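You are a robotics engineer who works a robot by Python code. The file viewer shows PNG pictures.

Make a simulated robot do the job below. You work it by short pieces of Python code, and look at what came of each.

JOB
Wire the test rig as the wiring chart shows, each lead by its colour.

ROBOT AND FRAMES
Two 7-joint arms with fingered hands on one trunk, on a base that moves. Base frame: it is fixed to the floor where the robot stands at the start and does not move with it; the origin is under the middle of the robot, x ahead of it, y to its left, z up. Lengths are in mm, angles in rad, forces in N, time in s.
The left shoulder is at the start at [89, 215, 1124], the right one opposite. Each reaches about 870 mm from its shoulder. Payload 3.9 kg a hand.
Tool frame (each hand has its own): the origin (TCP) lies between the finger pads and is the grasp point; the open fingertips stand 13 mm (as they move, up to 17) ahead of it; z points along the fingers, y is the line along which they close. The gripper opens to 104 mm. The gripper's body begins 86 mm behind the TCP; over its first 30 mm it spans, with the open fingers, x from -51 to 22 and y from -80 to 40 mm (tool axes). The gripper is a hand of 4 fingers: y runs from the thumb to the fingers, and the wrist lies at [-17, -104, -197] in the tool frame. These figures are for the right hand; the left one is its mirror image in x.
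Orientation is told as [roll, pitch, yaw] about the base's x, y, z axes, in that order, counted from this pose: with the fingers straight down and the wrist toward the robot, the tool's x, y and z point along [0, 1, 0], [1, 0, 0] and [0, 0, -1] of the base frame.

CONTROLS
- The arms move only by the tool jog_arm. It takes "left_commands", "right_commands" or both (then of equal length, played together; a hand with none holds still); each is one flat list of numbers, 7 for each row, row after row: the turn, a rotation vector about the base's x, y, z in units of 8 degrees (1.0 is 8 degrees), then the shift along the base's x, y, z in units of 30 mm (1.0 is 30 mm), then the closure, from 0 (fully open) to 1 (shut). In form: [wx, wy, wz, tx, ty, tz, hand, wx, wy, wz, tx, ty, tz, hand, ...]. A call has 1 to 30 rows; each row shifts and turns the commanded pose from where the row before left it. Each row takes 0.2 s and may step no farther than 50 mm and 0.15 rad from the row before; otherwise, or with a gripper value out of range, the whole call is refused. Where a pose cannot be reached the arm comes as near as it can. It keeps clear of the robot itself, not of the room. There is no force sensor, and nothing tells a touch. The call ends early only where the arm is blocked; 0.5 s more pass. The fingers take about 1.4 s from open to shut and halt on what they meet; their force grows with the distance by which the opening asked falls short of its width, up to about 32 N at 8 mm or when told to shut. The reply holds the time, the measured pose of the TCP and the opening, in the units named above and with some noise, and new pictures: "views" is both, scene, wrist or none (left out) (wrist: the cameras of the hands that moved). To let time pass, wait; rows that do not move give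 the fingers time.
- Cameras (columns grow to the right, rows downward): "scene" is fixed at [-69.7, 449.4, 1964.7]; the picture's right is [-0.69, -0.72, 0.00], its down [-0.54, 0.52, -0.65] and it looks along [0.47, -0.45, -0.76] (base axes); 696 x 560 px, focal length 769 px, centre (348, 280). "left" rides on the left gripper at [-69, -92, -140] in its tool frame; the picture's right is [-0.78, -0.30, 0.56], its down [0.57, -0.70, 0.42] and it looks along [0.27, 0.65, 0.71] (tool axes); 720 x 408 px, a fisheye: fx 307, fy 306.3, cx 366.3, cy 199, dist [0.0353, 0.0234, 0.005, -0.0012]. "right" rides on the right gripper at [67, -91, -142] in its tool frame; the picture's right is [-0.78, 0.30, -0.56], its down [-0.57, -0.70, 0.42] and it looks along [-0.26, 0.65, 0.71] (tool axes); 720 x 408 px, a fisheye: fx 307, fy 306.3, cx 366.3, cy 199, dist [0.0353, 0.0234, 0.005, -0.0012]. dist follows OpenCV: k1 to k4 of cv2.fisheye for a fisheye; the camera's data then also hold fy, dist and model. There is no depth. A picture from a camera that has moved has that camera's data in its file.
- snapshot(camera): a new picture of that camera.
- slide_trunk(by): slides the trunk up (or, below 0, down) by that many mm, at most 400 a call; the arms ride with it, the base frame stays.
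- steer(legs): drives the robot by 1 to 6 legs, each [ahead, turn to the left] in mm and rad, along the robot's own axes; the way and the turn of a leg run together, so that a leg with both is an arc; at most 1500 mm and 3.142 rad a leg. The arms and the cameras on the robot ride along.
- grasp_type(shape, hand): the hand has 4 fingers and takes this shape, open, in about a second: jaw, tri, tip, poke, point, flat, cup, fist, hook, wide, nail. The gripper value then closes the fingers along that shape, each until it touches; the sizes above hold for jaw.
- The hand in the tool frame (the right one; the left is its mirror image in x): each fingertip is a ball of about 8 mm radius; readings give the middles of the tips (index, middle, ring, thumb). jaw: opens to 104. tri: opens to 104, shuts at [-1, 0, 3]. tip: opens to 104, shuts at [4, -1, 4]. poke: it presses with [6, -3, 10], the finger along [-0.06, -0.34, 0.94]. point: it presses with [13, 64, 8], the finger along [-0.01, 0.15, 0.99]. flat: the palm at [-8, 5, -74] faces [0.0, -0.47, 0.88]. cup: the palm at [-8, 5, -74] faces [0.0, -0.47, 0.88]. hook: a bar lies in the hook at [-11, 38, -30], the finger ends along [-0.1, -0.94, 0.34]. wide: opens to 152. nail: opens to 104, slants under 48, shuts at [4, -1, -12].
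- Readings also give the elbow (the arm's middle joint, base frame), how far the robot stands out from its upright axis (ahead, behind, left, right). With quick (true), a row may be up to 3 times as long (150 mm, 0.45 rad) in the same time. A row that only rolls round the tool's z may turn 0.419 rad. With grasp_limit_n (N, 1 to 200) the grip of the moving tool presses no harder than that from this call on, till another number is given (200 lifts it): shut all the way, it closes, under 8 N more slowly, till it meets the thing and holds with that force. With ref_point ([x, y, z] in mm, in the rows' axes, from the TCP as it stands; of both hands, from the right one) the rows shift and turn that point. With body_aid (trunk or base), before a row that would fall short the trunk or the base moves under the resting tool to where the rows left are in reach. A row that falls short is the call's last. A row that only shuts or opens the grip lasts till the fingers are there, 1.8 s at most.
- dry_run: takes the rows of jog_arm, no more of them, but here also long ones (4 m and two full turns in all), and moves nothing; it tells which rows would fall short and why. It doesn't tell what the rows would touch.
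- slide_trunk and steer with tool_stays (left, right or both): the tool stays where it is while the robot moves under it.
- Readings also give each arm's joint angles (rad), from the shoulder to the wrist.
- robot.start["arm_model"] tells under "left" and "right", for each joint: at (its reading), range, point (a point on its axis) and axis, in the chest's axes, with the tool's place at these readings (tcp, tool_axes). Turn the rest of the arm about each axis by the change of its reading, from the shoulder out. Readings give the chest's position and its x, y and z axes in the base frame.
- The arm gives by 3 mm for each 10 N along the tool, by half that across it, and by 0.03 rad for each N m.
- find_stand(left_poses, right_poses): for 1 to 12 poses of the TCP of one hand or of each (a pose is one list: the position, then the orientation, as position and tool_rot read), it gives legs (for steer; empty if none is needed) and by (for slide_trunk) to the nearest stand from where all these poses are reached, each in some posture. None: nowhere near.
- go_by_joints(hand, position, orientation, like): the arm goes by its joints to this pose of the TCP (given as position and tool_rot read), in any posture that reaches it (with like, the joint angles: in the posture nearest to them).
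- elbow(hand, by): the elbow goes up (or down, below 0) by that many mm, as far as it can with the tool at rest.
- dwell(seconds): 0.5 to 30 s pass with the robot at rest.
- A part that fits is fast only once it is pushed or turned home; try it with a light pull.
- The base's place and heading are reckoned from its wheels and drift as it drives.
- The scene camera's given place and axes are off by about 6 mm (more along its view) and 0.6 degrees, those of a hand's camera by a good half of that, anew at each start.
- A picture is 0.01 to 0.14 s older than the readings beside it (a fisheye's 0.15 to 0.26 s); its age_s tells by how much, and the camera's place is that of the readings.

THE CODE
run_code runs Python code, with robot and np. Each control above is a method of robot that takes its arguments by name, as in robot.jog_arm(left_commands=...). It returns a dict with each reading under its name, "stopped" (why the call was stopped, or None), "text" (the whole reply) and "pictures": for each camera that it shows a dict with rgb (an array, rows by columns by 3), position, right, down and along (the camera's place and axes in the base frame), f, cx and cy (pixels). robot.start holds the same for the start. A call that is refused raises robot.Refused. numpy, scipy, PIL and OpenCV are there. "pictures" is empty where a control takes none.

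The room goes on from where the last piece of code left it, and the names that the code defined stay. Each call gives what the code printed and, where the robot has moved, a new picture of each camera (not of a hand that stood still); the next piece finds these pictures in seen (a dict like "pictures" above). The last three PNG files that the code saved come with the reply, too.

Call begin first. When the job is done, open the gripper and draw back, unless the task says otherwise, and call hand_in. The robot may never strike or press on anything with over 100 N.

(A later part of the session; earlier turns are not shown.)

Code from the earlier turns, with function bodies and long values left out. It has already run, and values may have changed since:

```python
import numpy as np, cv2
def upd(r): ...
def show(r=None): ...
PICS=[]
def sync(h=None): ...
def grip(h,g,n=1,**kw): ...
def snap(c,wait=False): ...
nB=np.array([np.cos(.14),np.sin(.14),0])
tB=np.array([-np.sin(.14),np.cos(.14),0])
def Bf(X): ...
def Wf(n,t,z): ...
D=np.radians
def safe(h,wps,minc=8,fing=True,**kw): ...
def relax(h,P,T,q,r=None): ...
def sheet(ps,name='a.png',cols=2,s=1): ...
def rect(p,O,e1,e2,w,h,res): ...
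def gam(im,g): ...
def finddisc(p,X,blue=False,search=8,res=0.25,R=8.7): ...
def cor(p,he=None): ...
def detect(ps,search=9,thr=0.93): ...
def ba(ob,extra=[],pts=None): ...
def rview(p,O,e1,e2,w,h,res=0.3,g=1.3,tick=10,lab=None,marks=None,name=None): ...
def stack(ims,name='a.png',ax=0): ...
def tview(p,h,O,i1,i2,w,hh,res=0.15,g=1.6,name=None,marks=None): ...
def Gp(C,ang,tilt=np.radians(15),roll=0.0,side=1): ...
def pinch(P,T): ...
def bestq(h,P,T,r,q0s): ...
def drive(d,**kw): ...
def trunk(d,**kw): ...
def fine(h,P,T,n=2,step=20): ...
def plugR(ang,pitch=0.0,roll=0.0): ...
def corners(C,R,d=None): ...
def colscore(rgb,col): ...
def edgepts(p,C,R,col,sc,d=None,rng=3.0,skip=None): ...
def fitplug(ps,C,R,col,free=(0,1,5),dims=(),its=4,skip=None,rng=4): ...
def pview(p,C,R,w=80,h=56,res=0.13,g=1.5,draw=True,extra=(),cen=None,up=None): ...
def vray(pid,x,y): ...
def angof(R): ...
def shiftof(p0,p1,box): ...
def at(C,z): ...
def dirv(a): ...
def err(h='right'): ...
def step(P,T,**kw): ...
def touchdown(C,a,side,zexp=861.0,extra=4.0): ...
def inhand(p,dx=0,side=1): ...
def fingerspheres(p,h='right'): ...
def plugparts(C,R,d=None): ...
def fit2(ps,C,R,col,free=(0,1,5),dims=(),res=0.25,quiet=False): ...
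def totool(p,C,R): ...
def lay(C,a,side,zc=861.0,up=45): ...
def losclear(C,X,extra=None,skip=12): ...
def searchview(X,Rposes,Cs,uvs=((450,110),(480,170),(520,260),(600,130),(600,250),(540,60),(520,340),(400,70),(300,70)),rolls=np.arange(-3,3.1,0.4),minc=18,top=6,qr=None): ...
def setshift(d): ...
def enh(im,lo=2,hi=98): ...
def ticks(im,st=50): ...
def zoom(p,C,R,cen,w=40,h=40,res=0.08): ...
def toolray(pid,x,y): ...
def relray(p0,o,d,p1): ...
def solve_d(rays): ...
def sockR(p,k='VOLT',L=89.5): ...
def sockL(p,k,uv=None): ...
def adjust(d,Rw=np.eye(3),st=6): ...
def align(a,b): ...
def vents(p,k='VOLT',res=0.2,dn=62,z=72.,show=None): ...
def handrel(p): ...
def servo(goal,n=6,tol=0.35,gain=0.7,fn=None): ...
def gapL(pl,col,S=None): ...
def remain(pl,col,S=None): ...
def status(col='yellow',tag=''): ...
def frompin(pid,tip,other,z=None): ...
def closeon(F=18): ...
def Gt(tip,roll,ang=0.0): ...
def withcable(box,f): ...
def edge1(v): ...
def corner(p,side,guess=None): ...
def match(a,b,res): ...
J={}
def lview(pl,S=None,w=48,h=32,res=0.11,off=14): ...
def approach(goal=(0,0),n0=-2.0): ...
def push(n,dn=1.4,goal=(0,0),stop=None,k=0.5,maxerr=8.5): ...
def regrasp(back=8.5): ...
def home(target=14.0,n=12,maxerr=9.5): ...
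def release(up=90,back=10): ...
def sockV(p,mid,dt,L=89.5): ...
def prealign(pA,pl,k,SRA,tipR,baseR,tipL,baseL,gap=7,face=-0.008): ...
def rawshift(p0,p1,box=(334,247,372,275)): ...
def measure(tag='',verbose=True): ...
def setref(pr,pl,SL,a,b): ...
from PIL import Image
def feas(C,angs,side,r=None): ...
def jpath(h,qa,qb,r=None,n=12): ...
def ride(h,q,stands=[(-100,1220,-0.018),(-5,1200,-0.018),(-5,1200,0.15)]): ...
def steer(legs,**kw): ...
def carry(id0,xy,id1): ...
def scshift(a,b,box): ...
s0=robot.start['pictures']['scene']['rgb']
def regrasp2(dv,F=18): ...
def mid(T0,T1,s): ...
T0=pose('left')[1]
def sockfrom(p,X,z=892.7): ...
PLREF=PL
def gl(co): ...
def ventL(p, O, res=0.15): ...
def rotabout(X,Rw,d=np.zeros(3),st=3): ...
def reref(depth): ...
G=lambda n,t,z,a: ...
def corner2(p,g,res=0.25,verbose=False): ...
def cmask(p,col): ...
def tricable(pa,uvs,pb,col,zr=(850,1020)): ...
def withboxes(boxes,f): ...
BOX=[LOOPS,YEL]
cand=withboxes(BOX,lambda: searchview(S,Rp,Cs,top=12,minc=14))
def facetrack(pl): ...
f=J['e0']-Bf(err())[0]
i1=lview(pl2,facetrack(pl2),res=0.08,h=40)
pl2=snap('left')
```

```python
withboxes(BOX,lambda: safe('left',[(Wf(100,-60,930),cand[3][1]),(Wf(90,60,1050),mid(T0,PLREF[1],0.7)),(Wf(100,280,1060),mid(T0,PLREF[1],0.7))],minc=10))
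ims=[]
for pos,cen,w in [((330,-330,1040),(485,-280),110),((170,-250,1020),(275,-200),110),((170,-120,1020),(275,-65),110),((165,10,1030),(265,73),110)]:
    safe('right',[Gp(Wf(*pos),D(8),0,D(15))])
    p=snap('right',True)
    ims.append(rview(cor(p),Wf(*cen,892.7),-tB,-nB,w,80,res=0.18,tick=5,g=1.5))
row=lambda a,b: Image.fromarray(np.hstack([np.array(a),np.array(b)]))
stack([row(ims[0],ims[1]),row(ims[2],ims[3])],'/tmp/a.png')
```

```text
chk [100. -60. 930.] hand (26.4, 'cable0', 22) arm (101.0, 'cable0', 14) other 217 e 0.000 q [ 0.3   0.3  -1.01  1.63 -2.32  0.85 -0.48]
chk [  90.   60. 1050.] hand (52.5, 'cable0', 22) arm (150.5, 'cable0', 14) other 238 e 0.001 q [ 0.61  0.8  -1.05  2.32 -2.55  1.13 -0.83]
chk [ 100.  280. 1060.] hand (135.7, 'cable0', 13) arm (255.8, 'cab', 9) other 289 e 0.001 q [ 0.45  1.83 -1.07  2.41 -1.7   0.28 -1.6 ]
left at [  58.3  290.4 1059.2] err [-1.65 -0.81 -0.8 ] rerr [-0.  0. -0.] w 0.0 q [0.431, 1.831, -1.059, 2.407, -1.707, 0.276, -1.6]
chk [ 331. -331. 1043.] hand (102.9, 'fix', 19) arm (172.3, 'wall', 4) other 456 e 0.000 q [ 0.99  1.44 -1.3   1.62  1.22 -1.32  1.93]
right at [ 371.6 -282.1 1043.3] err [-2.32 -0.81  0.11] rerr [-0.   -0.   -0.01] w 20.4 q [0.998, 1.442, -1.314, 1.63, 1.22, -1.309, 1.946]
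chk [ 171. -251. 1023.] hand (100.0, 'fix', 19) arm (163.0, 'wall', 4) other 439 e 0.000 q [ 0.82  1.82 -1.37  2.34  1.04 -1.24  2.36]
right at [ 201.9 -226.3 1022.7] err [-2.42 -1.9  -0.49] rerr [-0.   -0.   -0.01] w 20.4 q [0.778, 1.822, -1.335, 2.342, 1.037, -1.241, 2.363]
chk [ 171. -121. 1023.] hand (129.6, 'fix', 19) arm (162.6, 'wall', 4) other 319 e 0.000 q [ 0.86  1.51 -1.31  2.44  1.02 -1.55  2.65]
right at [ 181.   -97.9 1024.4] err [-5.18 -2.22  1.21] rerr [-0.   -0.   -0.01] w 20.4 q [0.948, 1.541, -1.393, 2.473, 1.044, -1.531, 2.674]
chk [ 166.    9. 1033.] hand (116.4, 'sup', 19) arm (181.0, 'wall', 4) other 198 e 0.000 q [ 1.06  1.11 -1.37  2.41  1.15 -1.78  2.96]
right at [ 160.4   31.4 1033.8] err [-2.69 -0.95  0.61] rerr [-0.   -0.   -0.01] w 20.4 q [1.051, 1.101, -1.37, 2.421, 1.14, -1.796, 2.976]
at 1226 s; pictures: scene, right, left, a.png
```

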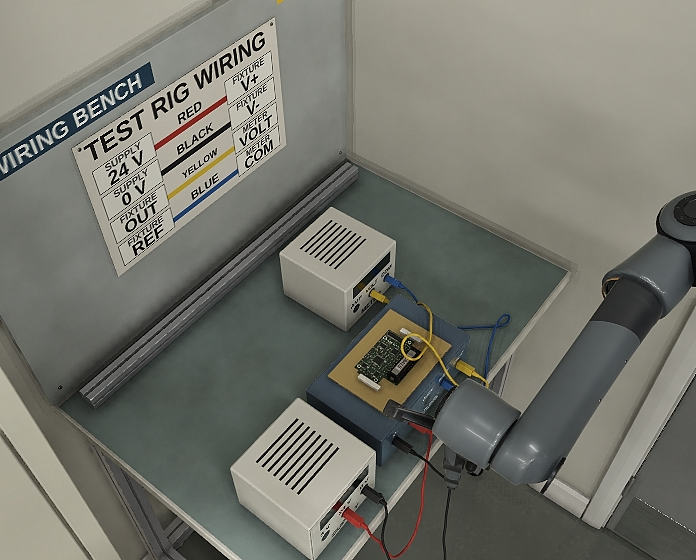

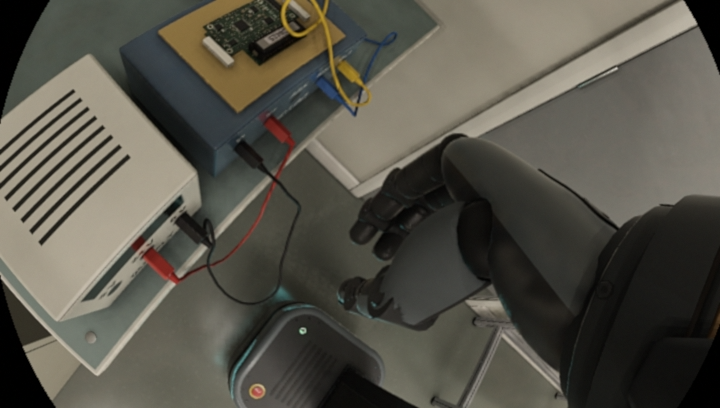

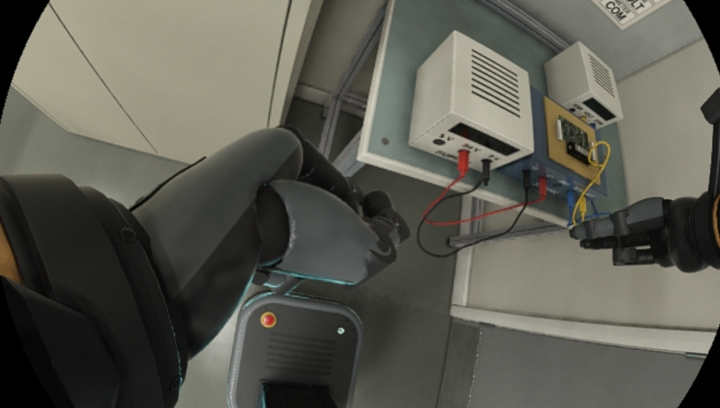

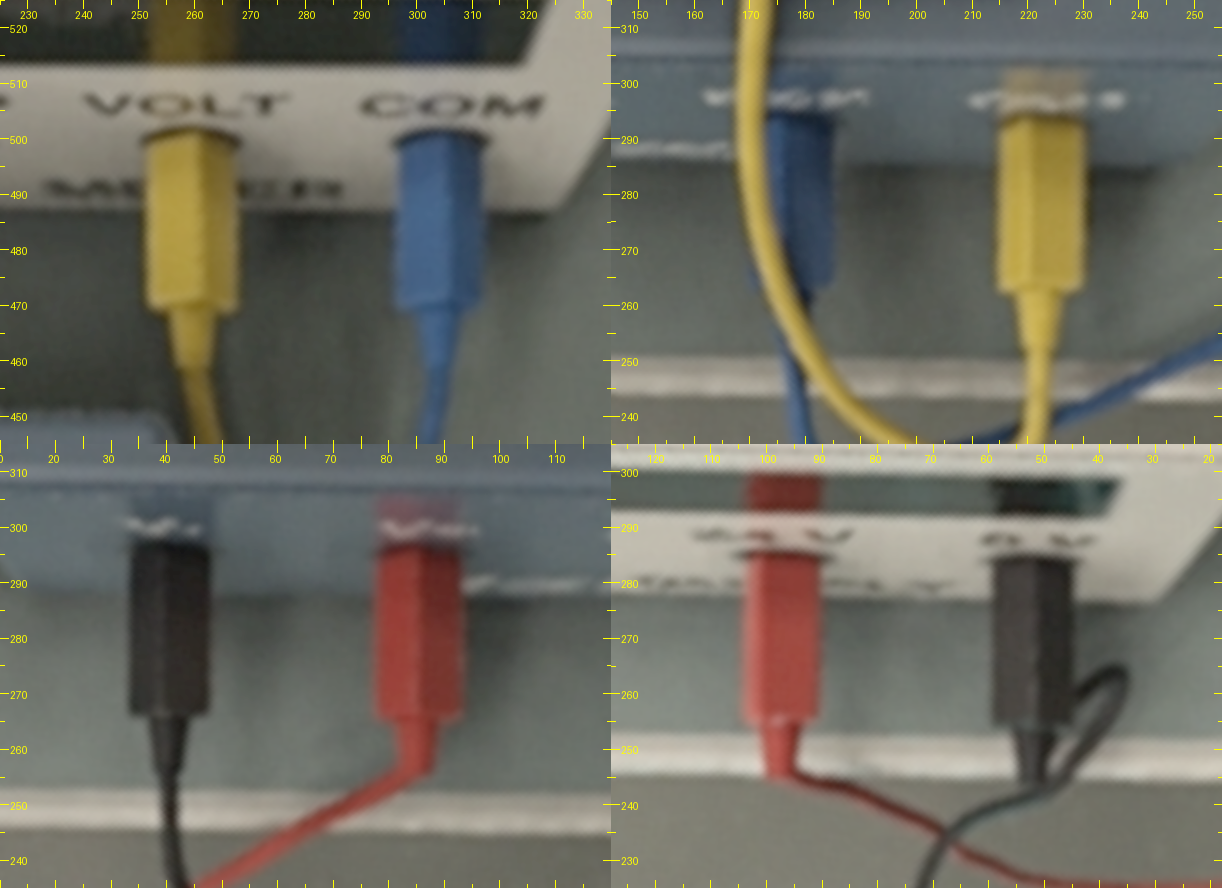

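```python
safe('right',[Gp(Wf(170,-200,1100),D(8),0,D(15))])
drive(-60)
grip('right',0.0)
upd(robot.grasp_type(shape='jaw',hand='left')); sync()
upd(robot.dwell(seconds=5)); show()
ps=snap('scene')
for nm,box in [('meter',(295,215,372,275)),('supply',(240,440,300,500)),('fixture/board',(335,350,392,400))]:
    try: print(nm,scshift(s0,ps['rgb'],box),scshift(PICS[166]['rgb'],ps['rgb'],box))
    except Exception as e: print(nm,'x')
stack([Image.fromarray(s0[200:560,220:540]).resize((640,720),Image.LANCZOS),Image.fromarray(ps['rgb'][200:560,220:540]).resize((640,720),Image.LANCZOS)],'/tmp/a.png',1)
```

```text
chk [ 171. -201. 1103.] hand (125.1, 'sup', 19) arm (155.5, 'wall', 4) other 217 e 0.001 q [ 0.01  1.54 -0.16  2.43  1.15 -1.75  2.28]
right at [ 195.6 -175.7 1105.5] err [-1.75 -0.81  2.31] rerr [-0.   -0.   -0.01] w 20.4 q [0.435, 1.871, -0.623, 2.477, 1.328, -1.487, 2.354]
base [-299.4   160.04 1340.3 ] [-318.2, 115.9, 0.132] R [ 107.72 -200.9  1106.3 ] L [  34.37  281.15 1061.  ]
right grip 0.0 w 95.4 tips [[12.4, 57.6, 3.0], [-11.6, 58.8, 4.3], [-30.4, -6.8, -54.4], [0.1, -59.7, 1.2]]
left [-4.7, 283.1, 1059.7] [-0.855, 0.596, 0.436] w 98.7 jaw q [0.443, 1.866, -1.049, 2.429, -1.66, 0.272, -1.623] elb [-276.8, 629.5, 1405.0]
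right [136.1, -183.1, 1105.1] [0.0, 0.26, -1.294] w 95.4 tri q [0.436, 1.869, -0.623, 2.477, 1.326, -1.489, 2.356] elb [-145.9, -367.7, 1421.5]
t 1240.7 base [-318.3, 115.9, 0.132] chest [-317.1, 116.0, 1339.4]
meter (array([-0.54, -0.2 ], dtype=float32), 0.972) (array([-0.51, -0.21], dtype=float32), 0.984)
supply x
fixture/board (array([-0.06, -0.01], dtype=float32), 0.996) (array([-0.03, -0.03], dtype=float32), 0.994)
at 1241 s; pictures: scene, right, left, a.png
```

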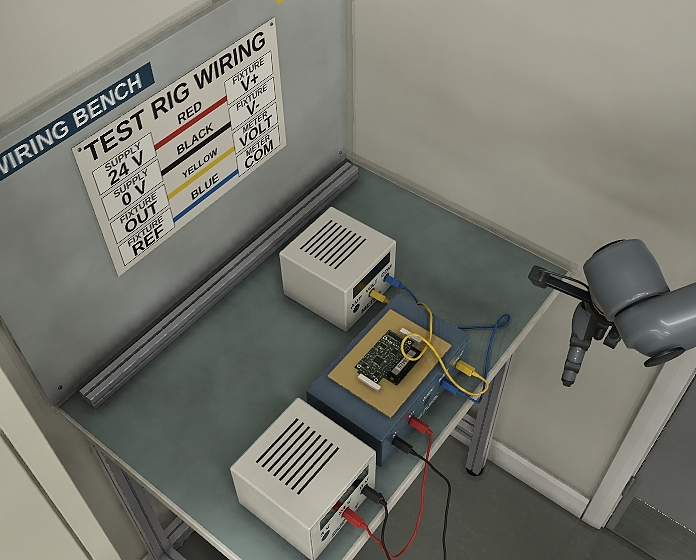

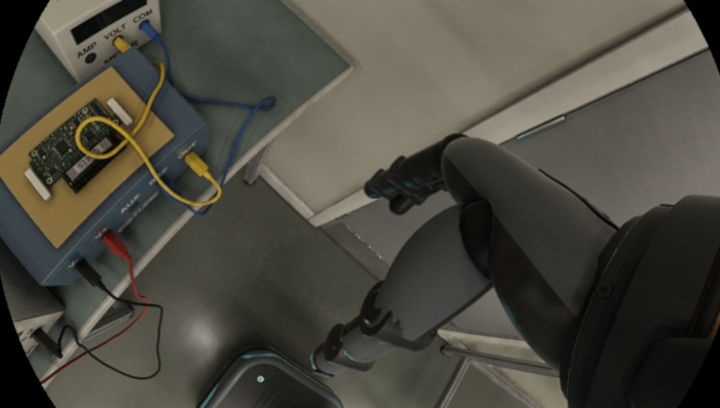

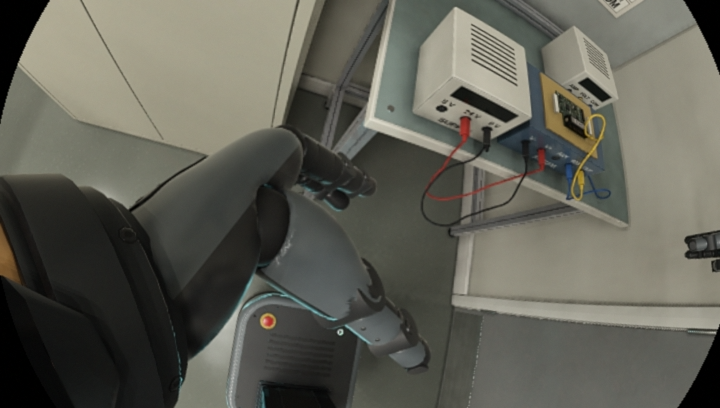

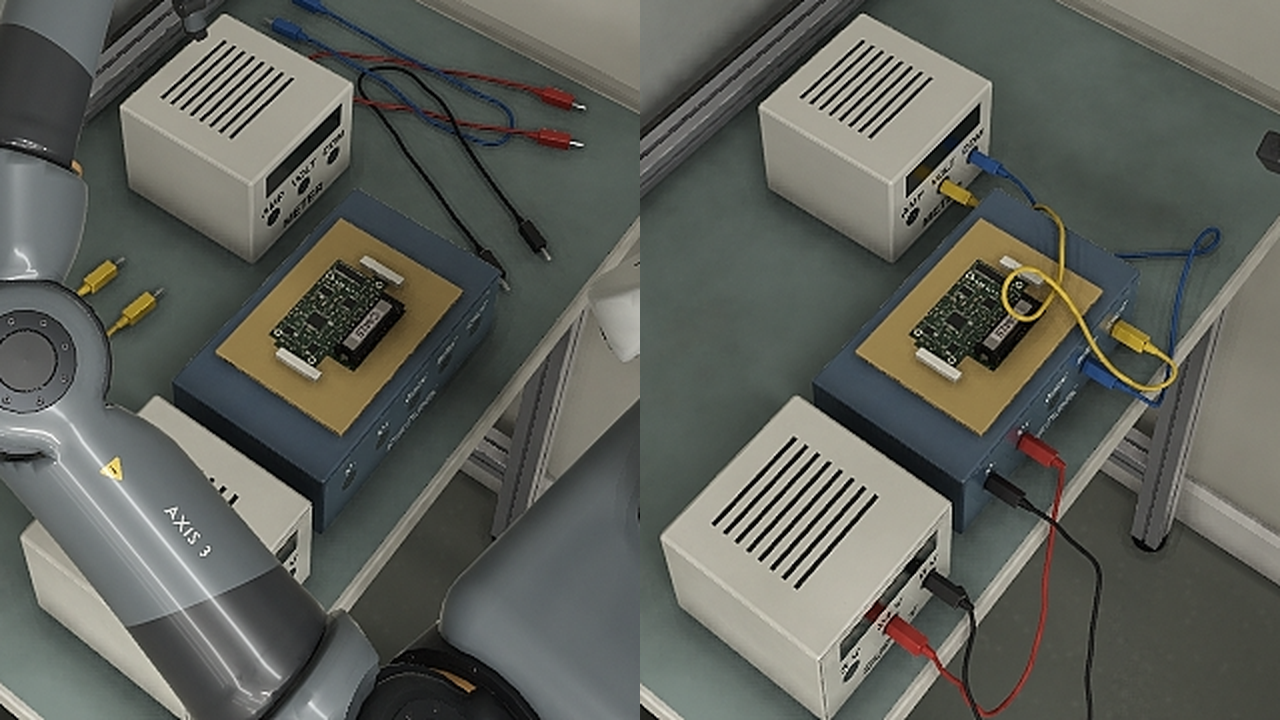

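Request:
hand_in()

```text
Handed in.
```

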